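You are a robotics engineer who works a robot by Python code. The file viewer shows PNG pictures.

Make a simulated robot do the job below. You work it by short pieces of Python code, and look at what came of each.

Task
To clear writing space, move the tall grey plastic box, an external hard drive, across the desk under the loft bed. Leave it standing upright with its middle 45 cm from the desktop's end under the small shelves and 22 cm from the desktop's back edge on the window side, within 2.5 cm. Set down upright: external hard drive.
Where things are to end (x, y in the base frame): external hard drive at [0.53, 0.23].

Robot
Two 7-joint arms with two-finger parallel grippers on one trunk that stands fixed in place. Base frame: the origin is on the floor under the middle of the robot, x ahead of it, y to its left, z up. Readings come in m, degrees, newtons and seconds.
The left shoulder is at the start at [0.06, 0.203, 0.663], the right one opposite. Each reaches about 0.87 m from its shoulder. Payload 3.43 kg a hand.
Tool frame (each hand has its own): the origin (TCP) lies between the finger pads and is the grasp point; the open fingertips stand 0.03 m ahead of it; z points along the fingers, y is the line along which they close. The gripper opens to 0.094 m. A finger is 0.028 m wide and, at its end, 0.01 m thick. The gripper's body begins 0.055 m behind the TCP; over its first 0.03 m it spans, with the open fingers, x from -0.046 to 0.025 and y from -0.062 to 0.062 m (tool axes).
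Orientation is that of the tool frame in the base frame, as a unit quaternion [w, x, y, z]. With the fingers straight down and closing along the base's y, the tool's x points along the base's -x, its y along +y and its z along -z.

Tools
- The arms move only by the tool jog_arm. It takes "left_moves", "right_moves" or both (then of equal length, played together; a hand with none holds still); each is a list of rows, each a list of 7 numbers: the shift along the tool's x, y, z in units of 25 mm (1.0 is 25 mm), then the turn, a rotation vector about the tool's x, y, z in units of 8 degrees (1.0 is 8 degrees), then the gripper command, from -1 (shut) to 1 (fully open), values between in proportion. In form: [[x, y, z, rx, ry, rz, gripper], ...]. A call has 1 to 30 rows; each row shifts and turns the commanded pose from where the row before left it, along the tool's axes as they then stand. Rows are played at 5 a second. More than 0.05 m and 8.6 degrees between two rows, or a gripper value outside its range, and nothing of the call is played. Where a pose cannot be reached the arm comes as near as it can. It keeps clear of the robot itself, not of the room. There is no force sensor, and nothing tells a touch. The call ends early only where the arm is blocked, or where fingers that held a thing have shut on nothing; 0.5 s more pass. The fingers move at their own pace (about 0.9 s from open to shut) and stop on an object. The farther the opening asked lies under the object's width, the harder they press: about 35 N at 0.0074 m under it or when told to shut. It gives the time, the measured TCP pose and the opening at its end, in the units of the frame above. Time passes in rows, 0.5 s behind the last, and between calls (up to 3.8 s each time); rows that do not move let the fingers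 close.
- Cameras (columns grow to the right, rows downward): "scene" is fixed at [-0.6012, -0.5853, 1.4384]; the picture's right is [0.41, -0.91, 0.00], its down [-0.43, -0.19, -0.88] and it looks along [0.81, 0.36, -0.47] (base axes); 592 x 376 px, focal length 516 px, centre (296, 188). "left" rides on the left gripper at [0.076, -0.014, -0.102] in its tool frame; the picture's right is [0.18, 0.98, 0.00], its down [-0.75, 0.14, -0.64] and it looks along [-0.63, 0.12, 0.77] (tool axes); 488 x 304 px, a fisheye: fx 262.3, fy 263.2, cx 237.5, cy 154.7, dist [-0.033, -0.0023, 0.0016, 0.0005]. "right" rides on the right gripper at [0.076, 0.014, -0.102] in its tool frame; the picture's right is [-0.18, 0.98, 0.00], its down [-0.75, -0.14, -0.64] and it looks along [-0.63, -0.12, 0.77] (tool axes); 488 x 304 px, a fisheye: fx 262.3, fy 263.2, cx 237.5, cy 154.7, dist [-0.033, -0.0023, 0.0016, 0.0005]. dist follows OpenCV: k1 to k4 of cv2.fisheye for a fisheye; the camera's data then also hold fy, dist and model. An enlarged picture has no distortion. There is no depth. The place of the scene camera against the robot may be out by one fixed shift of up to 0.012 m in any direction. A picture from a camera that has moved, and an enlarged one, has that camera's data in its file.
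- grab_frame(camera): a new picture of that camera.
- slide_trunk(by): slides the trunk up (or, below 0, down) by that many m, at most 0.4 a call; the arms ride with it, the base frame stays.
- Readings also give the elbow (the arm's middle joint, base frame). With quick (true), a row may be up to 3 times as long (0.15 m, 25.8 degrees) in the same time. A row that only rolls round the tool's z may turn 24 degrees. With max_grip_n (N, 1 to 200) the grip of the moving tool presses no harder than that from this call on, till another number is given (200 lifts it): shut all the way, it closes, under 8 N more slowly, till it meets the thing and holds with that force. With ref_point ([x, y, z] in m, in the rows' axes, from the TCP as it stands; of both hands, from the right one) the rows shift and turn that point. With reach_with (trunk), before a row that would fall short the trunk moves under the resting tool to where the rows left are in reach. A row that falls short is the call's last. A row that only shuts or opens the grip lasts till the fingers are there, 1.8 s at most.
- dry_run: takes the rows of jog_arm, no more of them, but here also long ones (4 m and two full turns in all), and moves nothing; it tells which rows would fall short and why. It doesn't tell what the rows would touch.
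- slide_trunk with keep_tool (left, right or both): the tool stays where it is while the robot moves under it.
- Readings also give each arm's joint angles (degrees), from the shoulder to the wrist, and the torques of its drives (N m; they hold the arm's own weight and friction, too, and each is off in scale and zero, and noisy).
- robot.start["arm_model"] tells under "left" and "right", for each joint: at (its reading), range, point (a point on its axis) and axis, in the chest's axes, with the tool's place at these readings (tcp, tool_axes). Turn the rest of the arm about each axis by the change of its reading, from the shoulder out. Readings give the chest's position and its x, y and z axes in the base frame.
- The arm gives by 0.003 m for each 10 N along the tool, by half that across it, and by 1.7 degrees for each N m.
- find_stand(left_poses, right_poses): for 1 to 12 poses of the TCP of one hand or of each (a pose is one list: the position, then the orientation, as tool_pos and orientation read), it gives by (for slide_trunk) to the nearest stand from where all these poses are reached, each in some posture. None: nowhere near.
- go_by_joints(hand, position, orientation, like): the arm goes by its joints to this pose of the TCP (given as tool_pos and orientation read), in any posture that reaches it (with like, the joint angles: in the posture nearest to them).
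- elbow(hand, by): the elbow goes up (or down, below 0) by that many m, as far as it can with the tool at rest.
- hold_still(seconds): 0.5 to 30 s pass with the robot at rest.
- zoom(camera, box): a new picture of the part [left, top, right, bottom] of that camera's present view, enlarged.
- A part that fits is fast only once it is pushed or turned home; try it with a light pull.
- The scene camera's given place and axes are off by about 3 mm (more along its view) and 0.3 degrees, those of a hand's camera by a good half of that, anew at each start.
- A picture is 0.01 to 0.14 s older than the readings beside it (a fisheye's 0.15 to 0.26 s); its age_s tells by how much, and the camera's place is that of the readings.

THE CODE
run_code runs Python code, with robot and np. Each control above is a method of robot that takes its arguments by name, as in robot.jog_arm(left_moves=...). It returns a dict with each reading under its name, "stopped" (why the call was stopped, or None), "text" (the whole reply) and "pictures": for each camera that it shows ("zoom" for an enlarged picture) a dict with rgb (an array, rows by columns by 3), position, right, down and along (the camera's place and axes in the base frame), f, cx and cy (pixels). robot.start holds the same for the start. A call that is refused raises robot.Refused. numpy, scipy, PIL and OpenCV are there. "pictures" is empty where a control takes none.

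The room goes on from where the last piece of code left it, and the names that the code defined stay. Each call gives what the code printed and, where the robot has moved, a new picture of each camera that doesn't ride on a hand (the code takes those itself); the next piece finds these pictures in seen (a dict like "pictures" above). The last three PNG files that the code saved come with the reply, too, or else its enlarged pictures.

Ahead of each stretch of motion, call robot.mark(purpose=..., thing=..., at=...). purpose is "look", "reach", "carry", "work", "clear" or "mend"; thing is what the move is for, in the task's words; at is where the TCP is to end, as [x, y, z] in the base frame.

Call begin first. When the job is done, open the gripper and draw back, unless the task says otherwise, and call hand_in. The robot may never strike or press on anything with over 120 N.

Request:
begin()

```text
The code runs in /workdir/runs/start0.
t: 0.0
left_tool_pos: [0.3087, 0.0529, 0.95]
left_orientation: [-0.001, 0.0, 1.0, 0.0]
left_opening: 0.0941
left_joint angles: [-57.8, 8.6, -7.7, 73.8, -12.6, 112.8, 46.7]
left_joint torques: [-2.48, -4.99, 1.4, -5.11, 0.03, -0.02, -0.05]
left_elbow: [0.1092, 0.2539, 1.0006]
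right_tool_pos: [0.231, -0.4328, 0.9487]
right_orientation: [-0.001, 0.0, 1.0, 0.0]
right_opening: 0.0941
right_joint angles: [59.3, -20.6, 21.7, 74.8, -8.8, 111.7, -42.3]
right_joint torques: [-0.99, -5.22, 1.22, -5.84, -0.01, 0.01, -0.03]
right_elbow: [0.0262, -0.2409, 1.0027]
trunk travel left (down, up): [-0.218, 0.032]
chest position: [0.0015, -0.0004, 0.6631]
chest axes: [[1.0, -0.0002, -0.0011], [0.0002, 1.0, 0.0007], [0.0011, -0.0007, 1.0]]
at 0 s; pictures: scene
```

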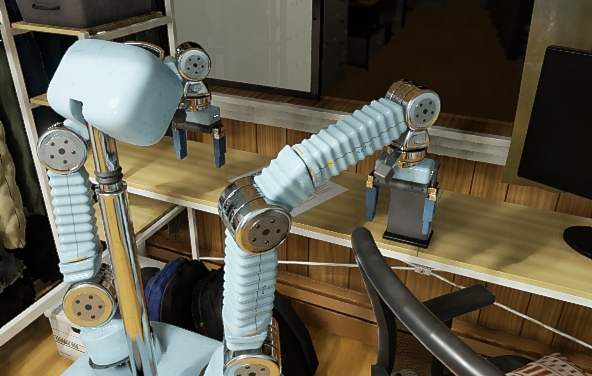

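```python
from PIL import Image
import json
print(robot.start.keys())
print(robot.start['text'])
print(json.dumps(robot.start['arm_model'], default=lambda o: np.array(o).tolist()))
def save(p,name,s=2):
    im=Image.fromarray(p['rgb']); im=im.resize((im.width*s,im.height*s),Image.LANCZOS); im.save(name)
P0={}
for c in ['scene','left','right']:
    r=robot.grab_frame(camera=c); P0[c]=r['pictures'][c]; save(P0[c],c+'0.png')
    print({k:v for k,v in P0[c].items() if k!='rgb'})
```

```text
dict_keys(['stopped', 'text', 't', 'left_tool_pos', 'left_orientation', 'left_opening', 'left_joint angles', 'left_joint torques', 'left_elbow', 'right_tool_pos', 'right_orientation', 'right_opening', 'right_joint angles', 'right_joint torques', 'right_elbow', 'trunk travel left (down, up)', 'chest position', 'chest axes', 'pictures', 'arm_model'])
t: 0.0
left_tool_pos: [0.3087, 0.0529, 0.95]
left_orientation: [-0.001, 0.0, 1.0, 0.0]
left_opening: 0.0941
left_joint angles: [-57.8, 8.6, -7.7, 73.8, -12.6, 112.8, 46.7]
left_joint torques: [-2.48, -4.99, 1.4, -5.11, 0.03, -0.02, -0.05]
left_elbow: [0.1092, 0.2539, 1.0006]
right_tool_pos: [0.231, -0.4328, 0.9487]
right_orientation: [-0.001, 0.0, 1.0, 0.0]
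right_opening: 0.0941
right_joint angles: [59.3, -20.6, 21.7, 74.8, -8.8, 111.7, -42.3]
right_joint torques: [-0.99, -5.22, 1.22, -5.84, -0.01, 0.01, -0.03]
right_elbow: [0.0262, -0.2409, 1.0027]
trunk travel left (down, up): [-0.218, 0.032]
chest position: [0.0015, -0.0004, 0.6631]
chest axes: [[1.0, -0.0002, -0.0011], [0.0002, 1.0, 0.0007], [0.0011, -0.0007, 1.0]]
{"left": {"at": [-57.81, 8.57, -7.7, 73.82, -12.57, 112.77, 46.69], "range": [[-129.0, 129.0], [-84.0, 118.0], [-147.0, 147.0], [2.0, 147.0], [-164.0, 164.0], [-115.0, 115.0], [-172.0, 172.0]], "point": [[0.0594, 0.1476, -0.151], [0.0593, 0.2033, 0.001], [0.0673, 0.226, 0.1011], [0.1094, 0.2513, 0.3391], [0.1697, 0.1988, 0.4113], [0.3058, 0.0544, 0.495], [0.3059, 0.0543, 0.425]], "axis": [[-0.001, 0.3435, 0.9392], [0.8465, 0.5003, -0.1821], [-0.0784, -0.2212, -0.9721], [0.7683, 0.6079, -0.2003], [-0.6319, 0.6707, -0.3884], [0.7278, 0.6858, 0.0003], [-0.0012, 0.0009, 1.0]], "slides": [false, false, false, false, false, false, false], "tcp": [0.3061, 0.0542, 0.29], "tool_axes": [[-1.0, 0.0002, -0.0012], [0.0002, 1.0, -0.0009], [0.0012, -0.0009, -1.0]]}, "right": {"at": [59.3, -20.56, 21.68, 74.76, -8.84, 111.66, -42.26], "range": [[-129.0, 129.0], [-84.0, 118.0], [-147.0, 147.0], [2.0, 147.0], [-164.0, 164.0], [-115.0, 115.0], [-172.0, 172.0]], "point": [[0.0594, -0.147, -0.1508], [0.0593, -0.2024, 0.0013], [0.0407, -0.2062, 0.1025], [0.0252, -0.2383, 0.3428], [0.0812, -0.2968, 0.4139], [0.2293, -0.4313, 0.4936], [0.2294, -0.4314, 0.4236]], "axis": [[0.001, 0.3423, -0.9396], [0.8597, 0.4797, 0.1757], [-0.1804, -0.0367, 0.9829], [0.6223, 0.7696, 0.143], [0.6875, -0.6247, 0.3702], [0.6724, 0.7402, 0.0001], [0.001, -0.0007, -1.0]], "slides": [false, false, false, false, false, false, false], "tcp": [0.2295, -0.4315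, 0.2886], "tool_axes": [[-1.0, 0.0, -0.001], [0.0, 1.0, -0.0008], [0.001, -0.0007, -1.0]]}}
{'position': array([-0.6012, -0.5853,  1.4384]), 'right': array([ 0.4056, -0.9141,  0.    ]), 'down': array([-0.4288, -0.1903, -0.8831]), 'along': array([ 0.8072,  0.3582, -0.4692]), 'f': 516.5, 'cx': 296.0, 'cy': 188.0, 'age_s': 0.102}
{'position': array([0.2323, 0.0395, 1.0526]), 'right': array([-0.1828,  0.9832,  0.0022]), 'down': array([0.7549, 0.139 , 0.641 ]), 'along': array([ 0.6299,  0.1189, -0.7675]), 'f': 262.3, 'cx': 237.5, 'cy': 154.7, 'fy': 263.2, 'dist': array([-0.033 , -0.0023,  0.0016,  0.0005]), 'model': 'fisheye', 'age_s': 0.245}
{'position': array([ 0.1552, -0.4183,  1.0512]), 'right': array([0.1848, 0.9828, 0.0011]), 'down': array([ 0.7538, -0.1423,  0.6415]), 'along': array([ 0.6306, -0.1178, -0.7671]), 'f': 262.3, 'cx': 237.5, 'cy': 154.7, 'fy': 263.2, 'dist': array([-0.033 , -0.0023,  0.0016,  0.0005]), 'model': 'fisheye', 'age_s': 0.185}
at 0 s; pictures: scene0.png, left0.png, right0.png
```

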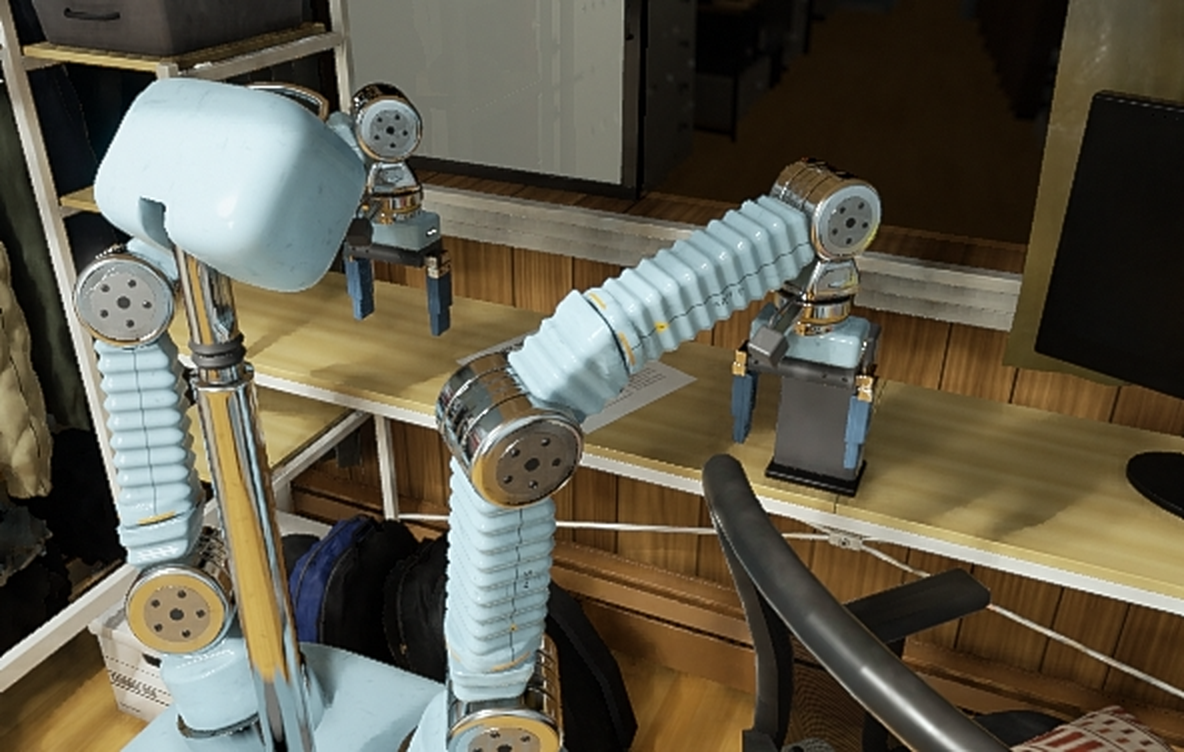

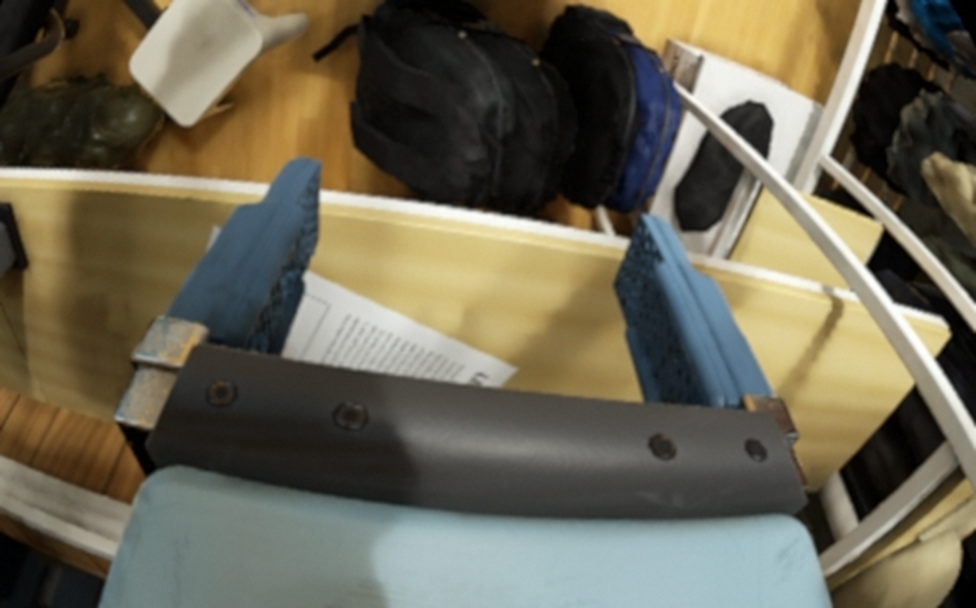

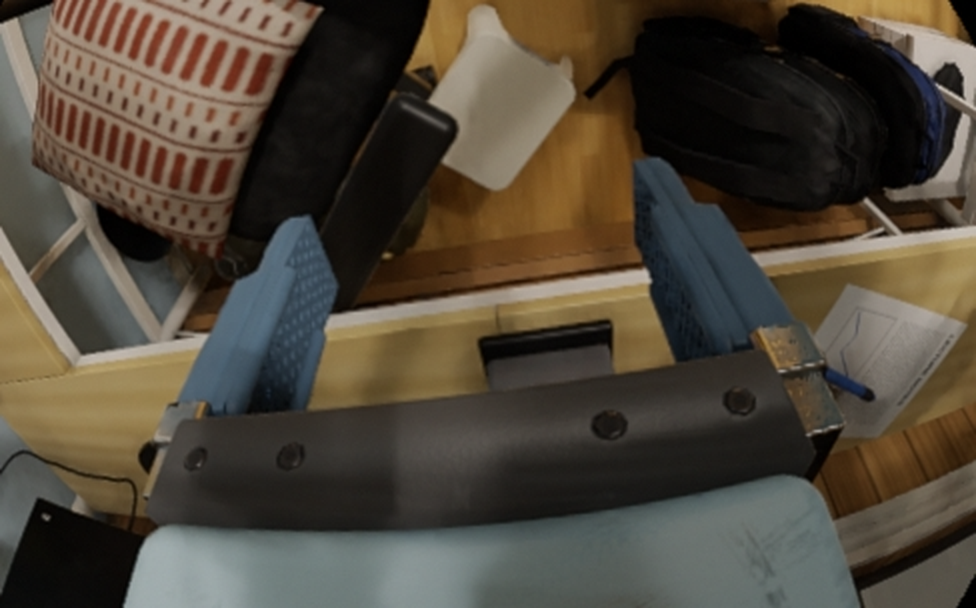

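```python
Z={}
r=robot.zoom(camera='scene',box=[350,140,470,260]); Z['s']=r['pictures']['zoom']; print(r['text']); print({k:v for k,v in Z['s'].items() if k!='rgb'}, Z['s']['rgb'].shape); save(Z['s'],'a.png',2)
r=robot.zoom(camera='right',box=[210,125,340,210]); Z['r']=r['pictures']['zoom']; print({k:v for k,v in Z['r'].items() if k!='rgb'}, Z['r']['rgb'].shape); save(Z['r'],'b.png',2)
r=robot.zoom(camera='left',box=[0,60,100,180]); Z['l']=r['pictures']['zoom']; print({k:v for k,v in Z['l'].items() if k!='rgb'}, Z['l']['rgb'].shape); save(Z['l'],'c.png',2)
```

```text
3.13 times; it has an f, cx and cy of its own
{'position': array([-0.6012, -0.5853,  1.4384]), 'right': array([ 0.4056, -0.9141,  0.    ]), 'down': array([-0.4288, -0.1903, -0.8831]), 'along': array([ 0.8072,  0.3582, -0.4692]), 'f': 1618.4, 'cx': -61.2, 'cy': 150.4, 'age_s': 0.102} (376, 592, 3)
{'position': array([ 0.1552, -0.4183,  1.0512]), 'right': array([0.1848, 0.9828, 0.0011]), 'down': array([ 0.7538, -0.1423,  0.6415]), 'along': array([ 0.6306, -0.1178, -0.7671]), 'f': 922.6, 'cx': 98.7, 'cy': 194.6, 'age_s': 0.185} (488, 488, 3)
{'position': array([0.2323, 0.0395, 1.0526]), 'right': array([-0.1828,  0.9832,  0.0022]), 'down': array([0.7549, 0.139 , 0.641 ]), 'along': array([ 0.6299,  0.1189, -0.7675]), 'f': 550.6, 'cx': 811.1, 'cy': 365.4, 'age_s': 0.245} (488, 488, 3)
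at 0 s; pictures: a.png, b.png, c.png
```

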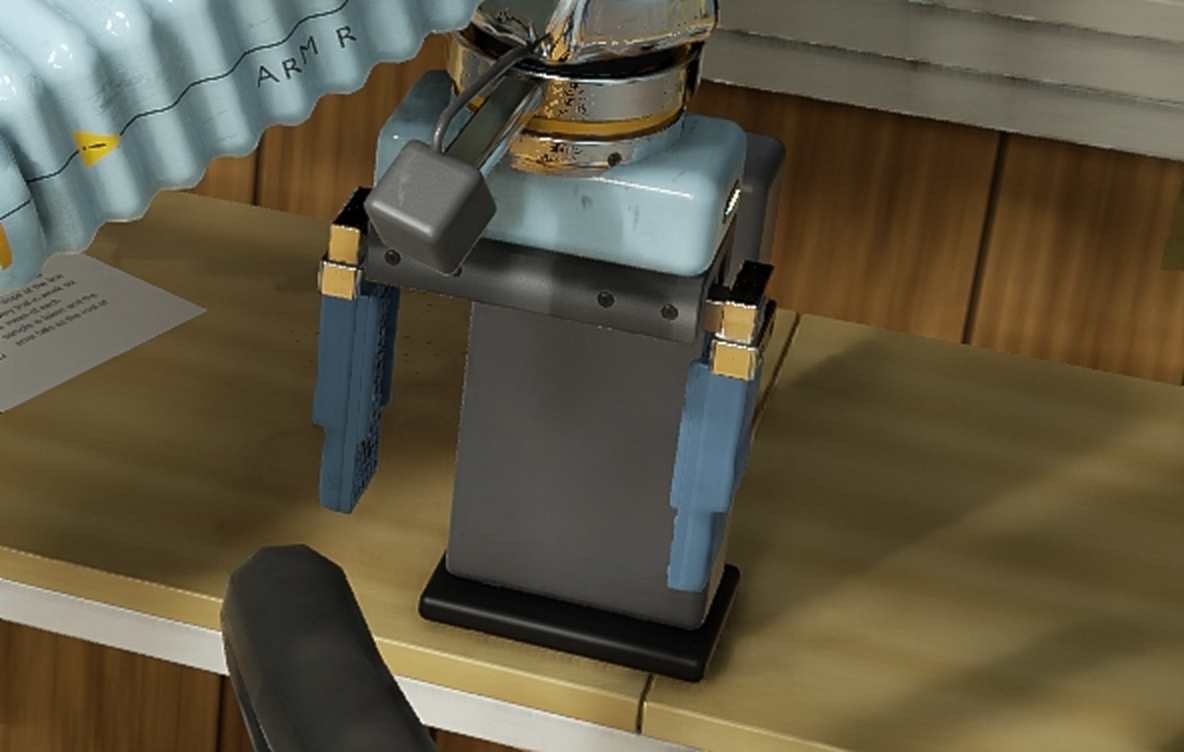

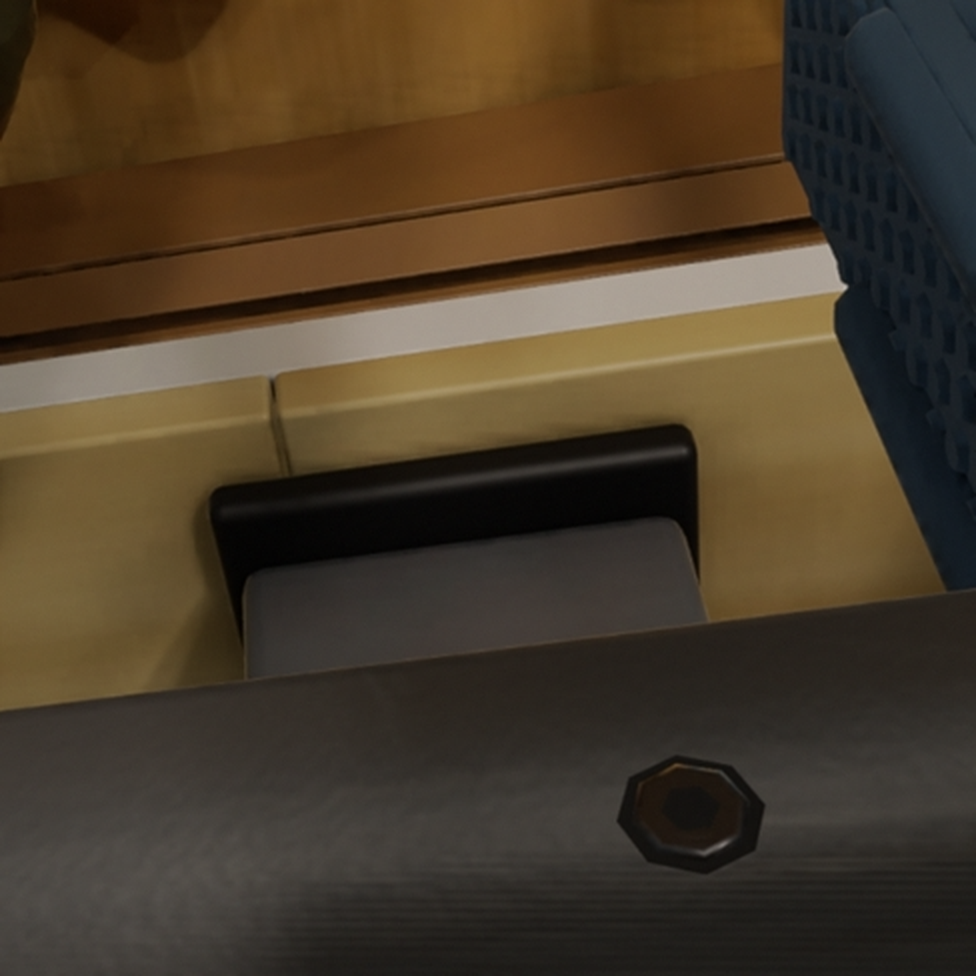

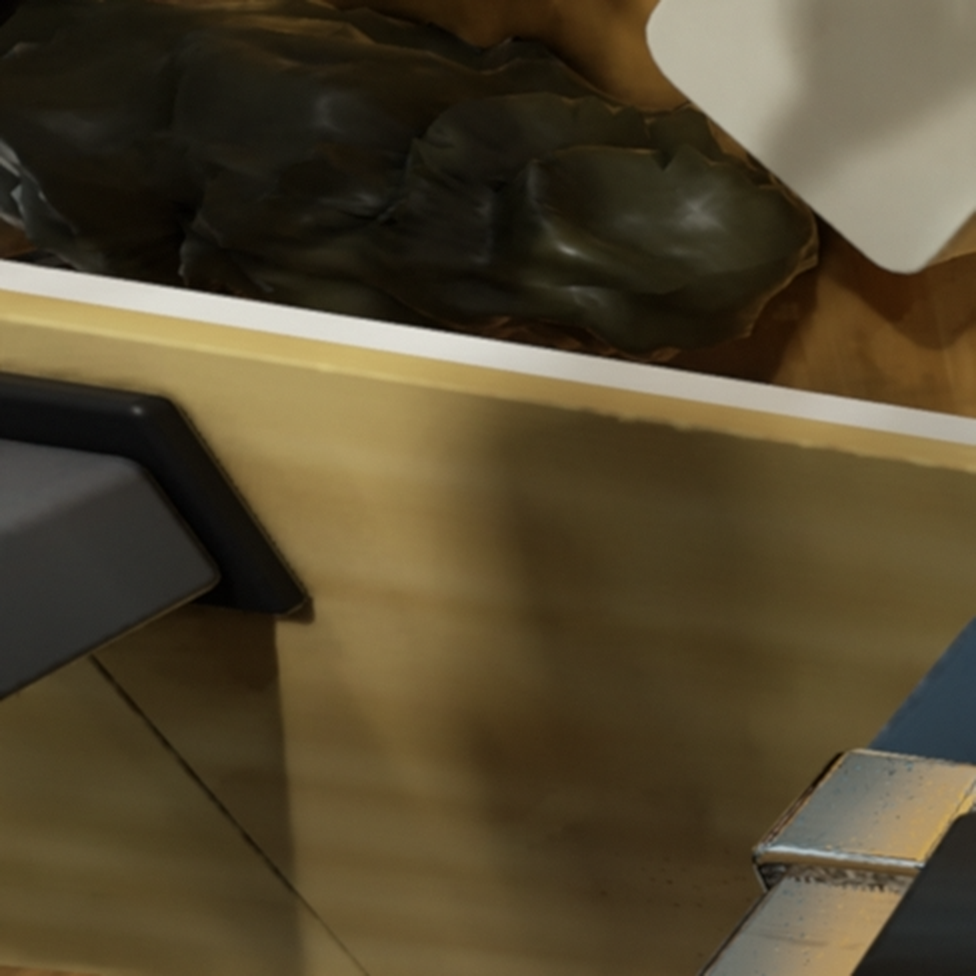

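```python
import cv2
def ray(p,u,v,s=2):
    u=(u+0.5)/s-0.5; v=(v+0.5)/s-0.5
    if p.get('model')=='fisheye':
        K=np.array([[p['f'],0,p['cx']],[0,p['fy'],p['cy']],[0,0,1]])
        xy=cv2.fisheye.undistortPoints(np.array([[[u,v]]],float),K,np.array(p['dist']))[0,0]
    else:
        xy=[(u-p['cx'])/p['f'],(v-p['cy'])/p.get('fy',p['f'])]
    d=np.array(p['along'])+xy[0]*np.array(p['right'])+xy[1]*np.array(p['down'])
    return np.array(p['position']),d/np.linalg.norm(d)
def tri(*rs):
    A=np.zeros((3,3));b=np.zeros(3)
    for o,d in rs:
        M=np.eye(3)-np.outer(d,d);A+=M;b+=M@o
    x=np.linalg.solve(A,b)
    return x.round(4),[round(float(np.linalg.norm(np.cross(x-o,d))),4) for o,d in rs]
def onp(r,val,ax=2):
    o,d=r; return (o+d*(val-o[ax])/d[ax]).round(4)
def proj(p,X,s=2):
    X=np.array(X,float)-p['position']; c=np.array([X@p['right'],X@p['down'],X@p['along']])
    if p.get('model')=='fisheye':
        K=np.array([[p['f'],0,p['cx']],[0,p['fy'],p['cy']],[0,0,1]])
        uv=cv2.fisheye.projectPoints(c.reshape(1,1,3),np.zeros(3),np.zeros(3),K,np.array(p['dist']))[0][0,0]
    else: uv=np.array([p['cx']+p['f']*c[0]/c[2],p['cy']+p.get('fy',p['f'])*c[1]/c[2]])
    return (uv+0.5)*s-0.5
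S,R,L=Z['s'],Z['r'],Z['l']
print('seam top front',tri(ray(S,643,700),ray(R,277,417)))
print('seam bottom front',tri(ray(S,640,733),ray(R,272,376)))
print('foot front left top',tri(ray(S,424,600),ray(R,688,450),ray(L,140,410)))
print('foot front left bottom',tri(ray(S,421,616),ray(R,688,425),ray(L,168,398)))
print('foot front right bottom',tri(ray(S,700,683),ray(R,213,488)))
print('body front left bottom',tri(ray(S,447,571),ray(R,678,518),ray(L,135,459)))
print('body front right bottom',tri(ray(S,703,629),ray(R,247,572)))
r=robot.zoom(camera='scene',box=[60,60,300,220]); Z['s2']=r['pictures']['zoom']; save(Z['s2'],'a.png',2)
r=robot.zoom(camera='right',box=[380,110,488,240]); Z['r2']=r['pictures']['zoom']; save(Z['r2'],'b.png',2)
r=robot.zoom(camera='left',box=[300,70,488,290]); Z['l2']=r['pictures']['zoom']; save(Z['l2'],'c.png',2)
```

```text
seam top front (array([ 0.4078, -0.4466,  0.7543]), [0.0026, 0.0026])
seam bottom front (array([ 0.409 , -0.4472,  0.739 ]), [0.0028, 0.0028])
foot front left top (array([ 0.4411, -0.357 ,  0.7494]), [0.0048, 0.0051, 0.0014])
foot front left bottom (array([ 0.4405, -0.3561,  0.7422]), [0.0044, 0.0046, 0.0015])
foot front right bottom (array([ 0.423 , -0.4636,  0.7571]), [0.0022, 0.0022])
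body front left bottom (array([ 0.4551, -0.3612,  0.7555]), [0.0044, 0.0046, 0.0019])
body front right bottom (array([ 0.4369, -0.4594,  0.7708]), [0.0013, 0.0013])
at 0 s; pictures: a.png, b.png, c.png
```

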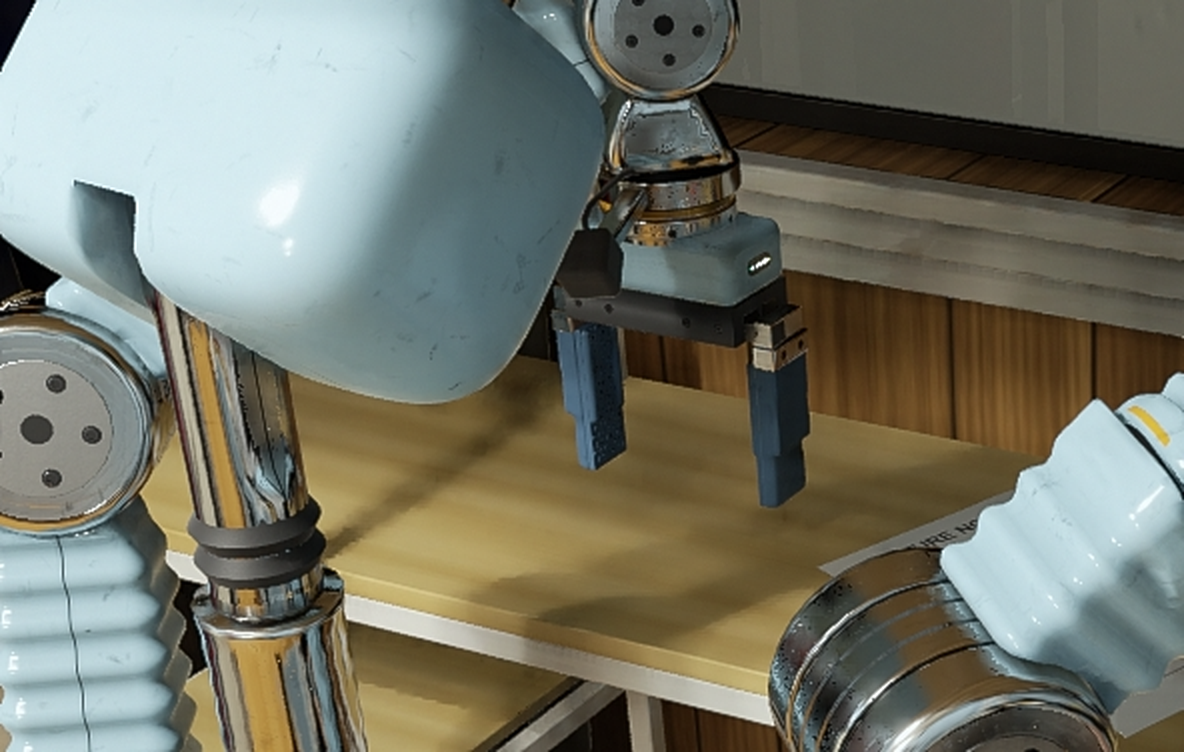

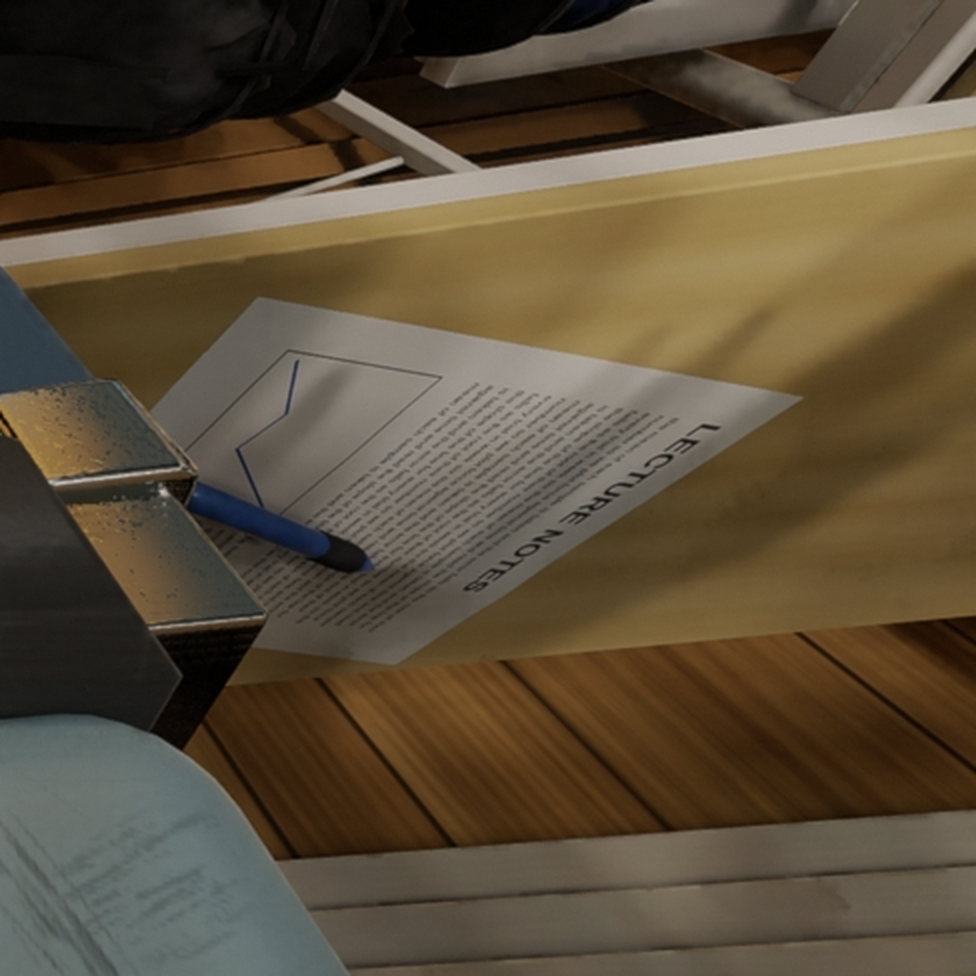

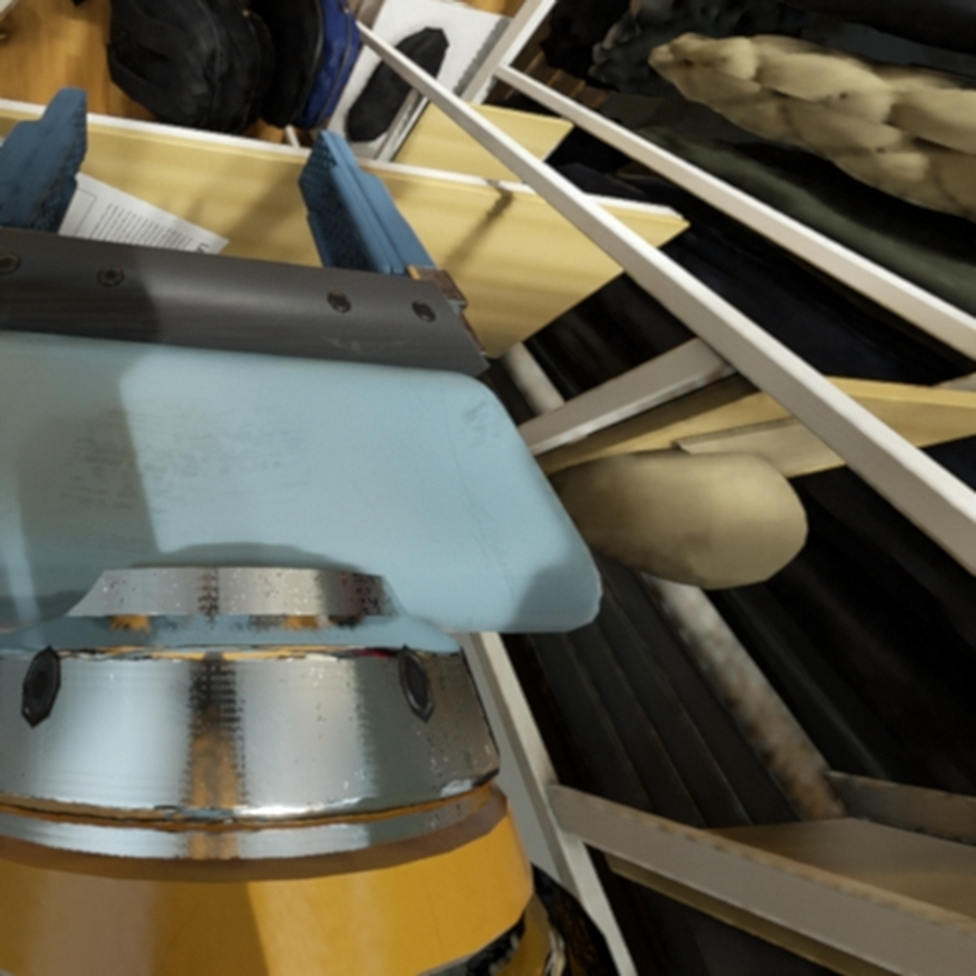

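```python
S2,R2,L2=Z['s2'],Z['r2'],Z['l2']
print('foot FL top',tri(ray(R,688,450),ray(L,140,410)))
print('foot FL bottom',tri(ray(R,688,425),ray(L,168,398)))
print('body FL bottom',tri(ray(R,678,518),ray(L,135,459)))
print('paper left corner',tri(ray(R2,802,397),ray(L2,229,242)),tri(ray(R2,802,397),ray(P0['left'],518,369)),tri(ray(R2,802,397),ray(L2,229,242),ray(S2,818,567)))
print('paper near corner',tri(ray(R2,260,297),ray(P0['left'],215,227)))
for z in [0.73,0.74,0.75]:
    print('z',z)
    print(' seam front', onp(ray(R,277,417),z), onp(ray(S,643,700),z))
    print(' seam L', onp(ray(L,93,657),z),onp(ray(L,367,973),z))
    print(' front edge', onp(ray(R,830,337),z), onp(ray(L,10,324),z), onp(ray(L,970,471),z),onp(ray(R2,970,155),z), onp(ray(S2,500,630),z))
    print(' back edge', onp(ray(R2,230,686),z),onp(ray(R2,970,616),z), onp(ray(S,798,313),z))
    print(' end', onp(ray(L2,690,224),z), onp(ray(L2,500,355),z))
# finger tips in scene
for h,t in (('left',robot.start['left_tool_pos']),('right',robot.start['right_tool_pos'])):
    for dy in (0.052,-0.052):
        X=np.array(t)+[0,dy,-0.03]
        print(h,proj(S2 if h=='left' else S,X))
r=robot.zoom(camera='scene',box=[0,0,200,130]); Z['s3']=r['pictures']['zoom']; save(Z['s3'],'a.png',2)
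r=robot.zoom(camera='scene',box=[395,150,457,212]); Z['s4']=r['pictures']['zoom']; save(Z['s4'],'b.png',2)
r=robot.zoom(camera='left',box=[0,90,60,200]); Z['l3']=r['pictures']['zoom']; save(Z['l3'],'c.png',2)
```

```text
foot FL top (array([ 0.4437, -0.3614,  0.7448]), [0.0006, 0.0006])
foot FL bottom (array([ 0.4428, -0.3599,  0.7378]), [0.0005, 0.0005])
body FL bottom (array([ 0.4575, -0.3651,  0.7512]), [0.001, 0.001])
paper left corner (array([0.5529, 0.1376, 0.7372]), [0.0001, 0.0001]) (array([0.5518, 0.1372, 0.7368]), [0.0009, 0.0009]) (array([0.5511, 0.1393, 0.7413]), [0.0046, 0.003, 0.0073])
paper near corner (array([ 0.447 , -0.1215,  0.7371]), [0.0004, 0.0004])
z 0.73
 seam front [ 0.4307 -0.4513  0.73  ] [ 0.4409 -0.4398  0.73  ]
 seam L [ 0.5625 -0.4585  0.73  ] [ 0.747  -0.4586  0.73  ]
 front edge [ 0.4303 -0.3271  0.73  ] [ 0.4302 -0.3998  0.73  ] [ 0.4285 -0.1346  0.73  ] [0.4317 0.1222 0.73  ] [0.427  0.2957 0.73  ]
 back edge [ 0.7765 -0.021   0.73  ] [0.7758 0.3692 0.73  ] [ 0.7798 -0.4388  0.73  ]
 end [0.4261 0.6929 0.73  ] [0.7602 0.694  0.73  ]
z 0.74
 seam front [ 0.4221 -0.4502  0.74  ] [ 0.4262 -0.4418  0.74  ]
 seam L [ 0.5522 -0.4431  0.74  ] [ 0.731  -0.4432  0.74  ]
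 front edge [ 0.4217 -0.3299  0.74  ] [ 0.4241 -0.3862  0.74  ] [ 0.4224 -0.1292  0.74  ] [0.4231 0.1054 0.74  ] [0.4125 0.2833 0.74  ]
 back edge [ 0.7572 -0.0333  0.74  ] [0.7565 0.3446 0.74  ] [ 0.7603 -0.4408  0.74  ]
 end [0.4201 0.6726 0.74  ] [0.7439 0.6737 0.74  ]
z 0.75
 seam front [ 0.4135 -0.4492  0.75  ] [ 0.4115 -0.4439  0.75  ]
 seam L [ 0.542  -0.4276  0.75  ] [ 0.7151 -0.4277  0.75  ]
 front edge [ 0.4132 -0.3328  0.75  ] [ 0.418  -0.3726  0.75  ] [ 0.4164 -0.1238  0.75  ] [0.4145 0.0886 0.75  ] [0.3979 0.2708 0.75  ]
 back edge [ 0.7378 -0.0457  0.75  ] [0.7371 0.3201 0.75  ] [ 0.7408 -0.4429  0.75  ]
 end [0.4141 0.6524 0.75  ] [0.7275 0.6534 0.75  ]
left [618.74759579 475.83594152]
left [796.78419931 512.32841113]
right [371.08256118 508.11855108]
right [713.74533816 583.53381506]
at 0 s; pictures: a.png, b.png, c.png
```

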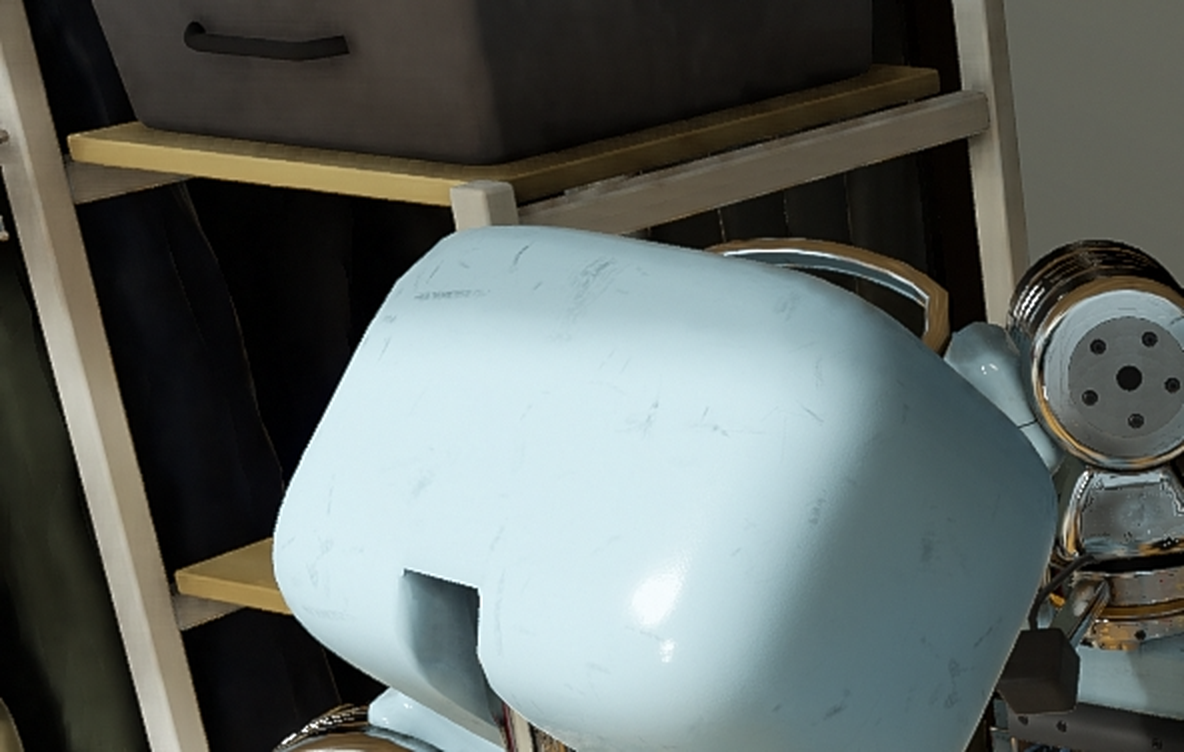

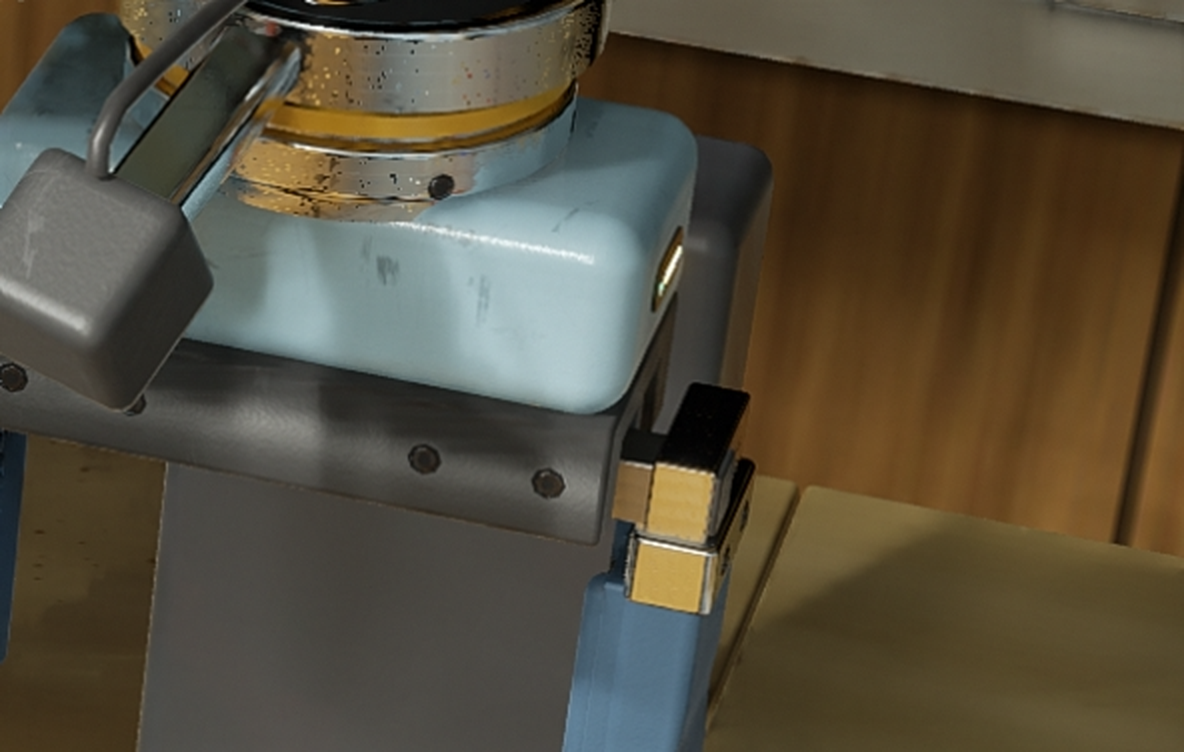

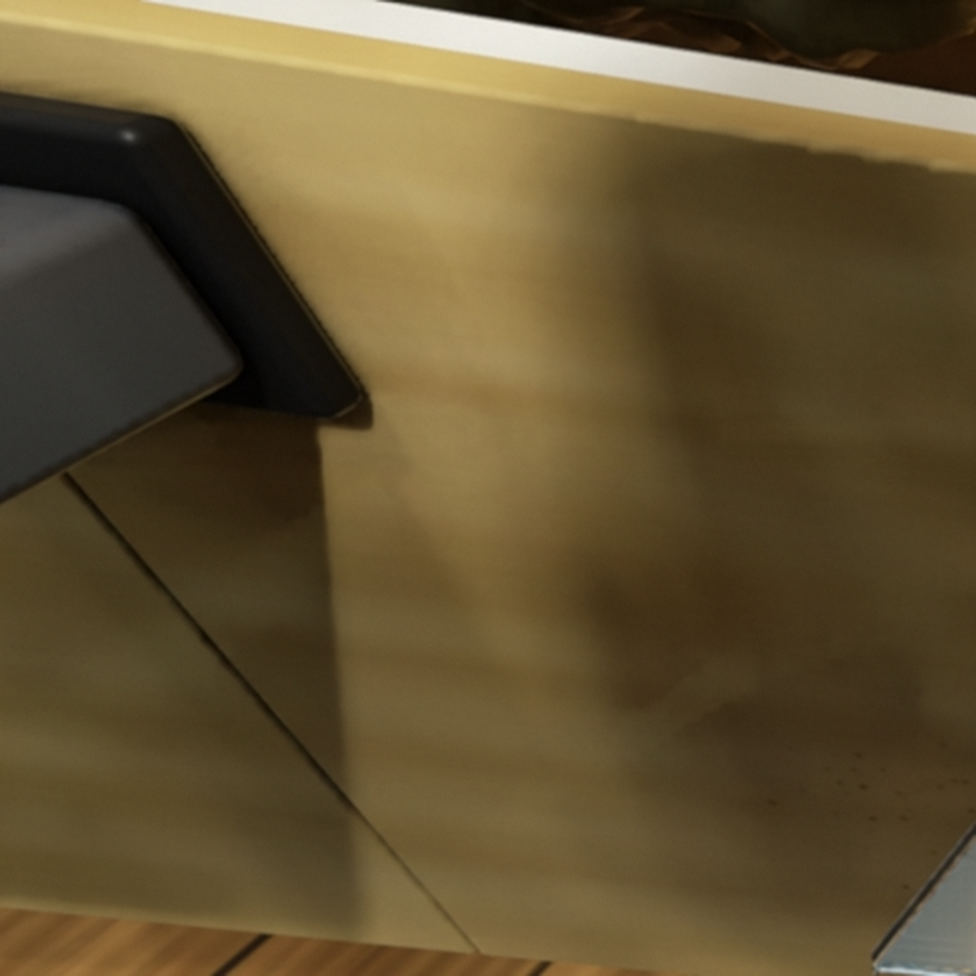

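```python
from scipy.optimize import least_squares
zd=0.737
S3,S4,L3=Z['s3'],Z['s4'],Z['l3']
print('foot', onp(ray(R,213,488),zd+.001), onp(ray(R,690,425),zd+.001), onp(ray(L3,175,118),zd+.001), onp(ray(L3,364,396),zd+.001))
print('body', onp(ray(R,245,572),.751), onp(ray(R,680,516),.751), onp(ray(L3,130,203),.751), onp(ray(L3,245,365),.751))
pts=[(S,(643,700),onp(ray(R,277,417),zd)),(S,(421,616),[0.4428,-0.3599,0.7378]),(S,(700,683),onp(ray(R,213,488),zd+.001)),(S,(447,571),[0.4575,-0.3651,0.7512]),(S2,(818,567),[0.5525,0.1375,0.737]),
 (S2,(602,462),np.array(robot.start['left_tool_pos'])+[0,.052,-.03]),(S2,(783,496),np.array(robot.start['left_tool_pos'])+[0,-.052,-.03]),
 (S,(349,493),np.array(robot.start['right_tool_pos'])+[0,.052,-.03]),(S,(692,570),np.array(robot.start['right_tool_pos'])+[0,-.052,-.03])]
from scipy.spatial.transform import Rotation as Ro
def fix(p,x):
    q=dict(p); q['position']=p['position']+x[:3]; M=Ro.from_rotvec(x[3:6]).as_matrix()
    for k in('right','down','along'): q[k]=M@p[k]
    return q
def res(x):
    out=[]
    for p,uv,X in pts:
        o,d=ray(fix(p,x),*uv); out+=list(np.cross(np.array(X)-o,d)/0.002)
    return out+list(x[:3]/0.008)+list(x[3:]/0.005)
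so=least_squares(res,np.zeros(6)); SX=so.x; print(SX.round(4), np.round(so.fun,1))
Sf,S4f,S3f=fix(S,SX),fix(S4,SX),fix(S3,SX)
print('foot back right',onp(ray(Sf,739,568),.749),'body FR',onp(ray(Sf,703,629),.751))
for xx in (0.50,0.505,0.51): print('top back right',onp(ray(S4f,772,148),xx,0))
print('top front right',onp(ray(S4f,738,250),.457,0))
# shelves
print('shelf post top',ray(S3f,490,183))
for uv in [(363,30),(640,240),(970,500),(625,270),(970,572),(500,65),(970,335),(480,640),(630,970)]:
    o,d=ray(L2,*uv); print(uv,'az',np.degrees(np.arctan2(d[1],d[0])).round(1),'el',np.degrees(np.arcsin(d[2])).round(1))
for uv in [(490,183),(985,100),(40,170),(938,70)]:
    o,d=ray(S3f,*uv); print(uv,[onp((o,d),y,1) for y in (0.35,0.4,0.45,0.5)])
```

```text
foot [ 0.4425 -0.4684  0.738 ] [ 0.4434 -0.3595  0.738 ] [ 0.4416 -0.3582  0.738 ] [ 0.5135 -0.3586  0.738 ]
body [ 0.458  -0.4638  0.751 ] [ 0.4585 -0.3646  0.751 ] [ 0.4562 -0.3634  0.751 ] [ 0.4974 -0.3642  0.751 ]
[ 0.0021 -0.0041 -0.0018 -0.0049  0.0024 -0.0005] [ 0.1  0.2  0.2 -0.  -0.2 -0.1  0.2  0.1  0.3 -0.  -0.1 -0.1  0.  -0.4
 -0.3  0.1  0.3  0.5  0.2 -0.5 -0.2 -0.1  0.3 -0.  -0.2  0.3 -0.2  0.3
 -0.5 -0.2 -1.   0.5 -0.1]
foot back right [ 0.5103 -0.4679  0.749 ] body FR [ 0.4588 -0.4639  0.751 ]
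top back right [ 0.5    -0.4623  0.9372]
top back right [ 0.505  -0.4617  0.9349]
top back right [ 0.51   -0.4612  0.9327]
top front right [ 0.457  -0.464   0.9357]
shelf post top (array([-0.59911043, -0.58943682,  1.43663273]), array([ 0.68710783,  0.70265443, -0.18482311]))
(363, 30) az 68.7 el -63.4
(640, 240) az 69.7 el -26.0
(970, 500) az 69.6 el -5.3
(625, 270) az 66.6 el -24.3
(970, 572) az 66.6 el -2.3
(500, 65) az 77.4 el -48.0
(970, 335) az 77.0 el -12.7
(480, 640) az 36.7 el 0.5
(630, 970) az 38.1 el 13.1
(490, 183) [array([0.3195, 0.35  , 1.1895]), array([0.3684, 0.4   , 1.1764]), array([0.4173, 0.45  , 1.1632]), array([0.4662, 0.5   , 1.1501])]
(985, 100) [array([0.6441, 0.35  , 1.17  ]), array([0.7102, 0.4   , 1.1558]), array([0.7764, 0.45  , 1.1416]), array([0.8426, 0.5   , 1.1274])]
(40, 170) [array([0.1223, 0.35  , 1.2298]), array([0.1607, 0.4   , 1.2188]), array([0.1991, 0.45  , 1.2078]), array([0.2375, 0.5   , 1.1968])]
(938, 70) [array([0.6103, 0.35  , 1.1891]), array([0.6747, 0.4   , 1.176 ]), array([0.7391, 0.45  , 1.1628]), array([0.8034, 0.5   , 1.1496])]
at 0 s; pictures: none, as the robot has not moved
```

```python
r=robot.zoom(camera='scene',box=[340,20,592,300]); Z['s5']=r['pictures']['zoom']; save(Z['s5'],'a.png',2)
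r=robot.zoom(camera='right',box=[0,170,130,304]); Z['r3']=r['pictures']['zoom']; save(Z['r3'],'b.png',2)
r=robot.zoom(camera='scene',box=[330,210,592,376]); Z['s6']=r['pictures']['zoom']; save(Z['s6'],'c.png',2)
```

```text
at 0 s; pictures: a.png, b.png, c.png
```

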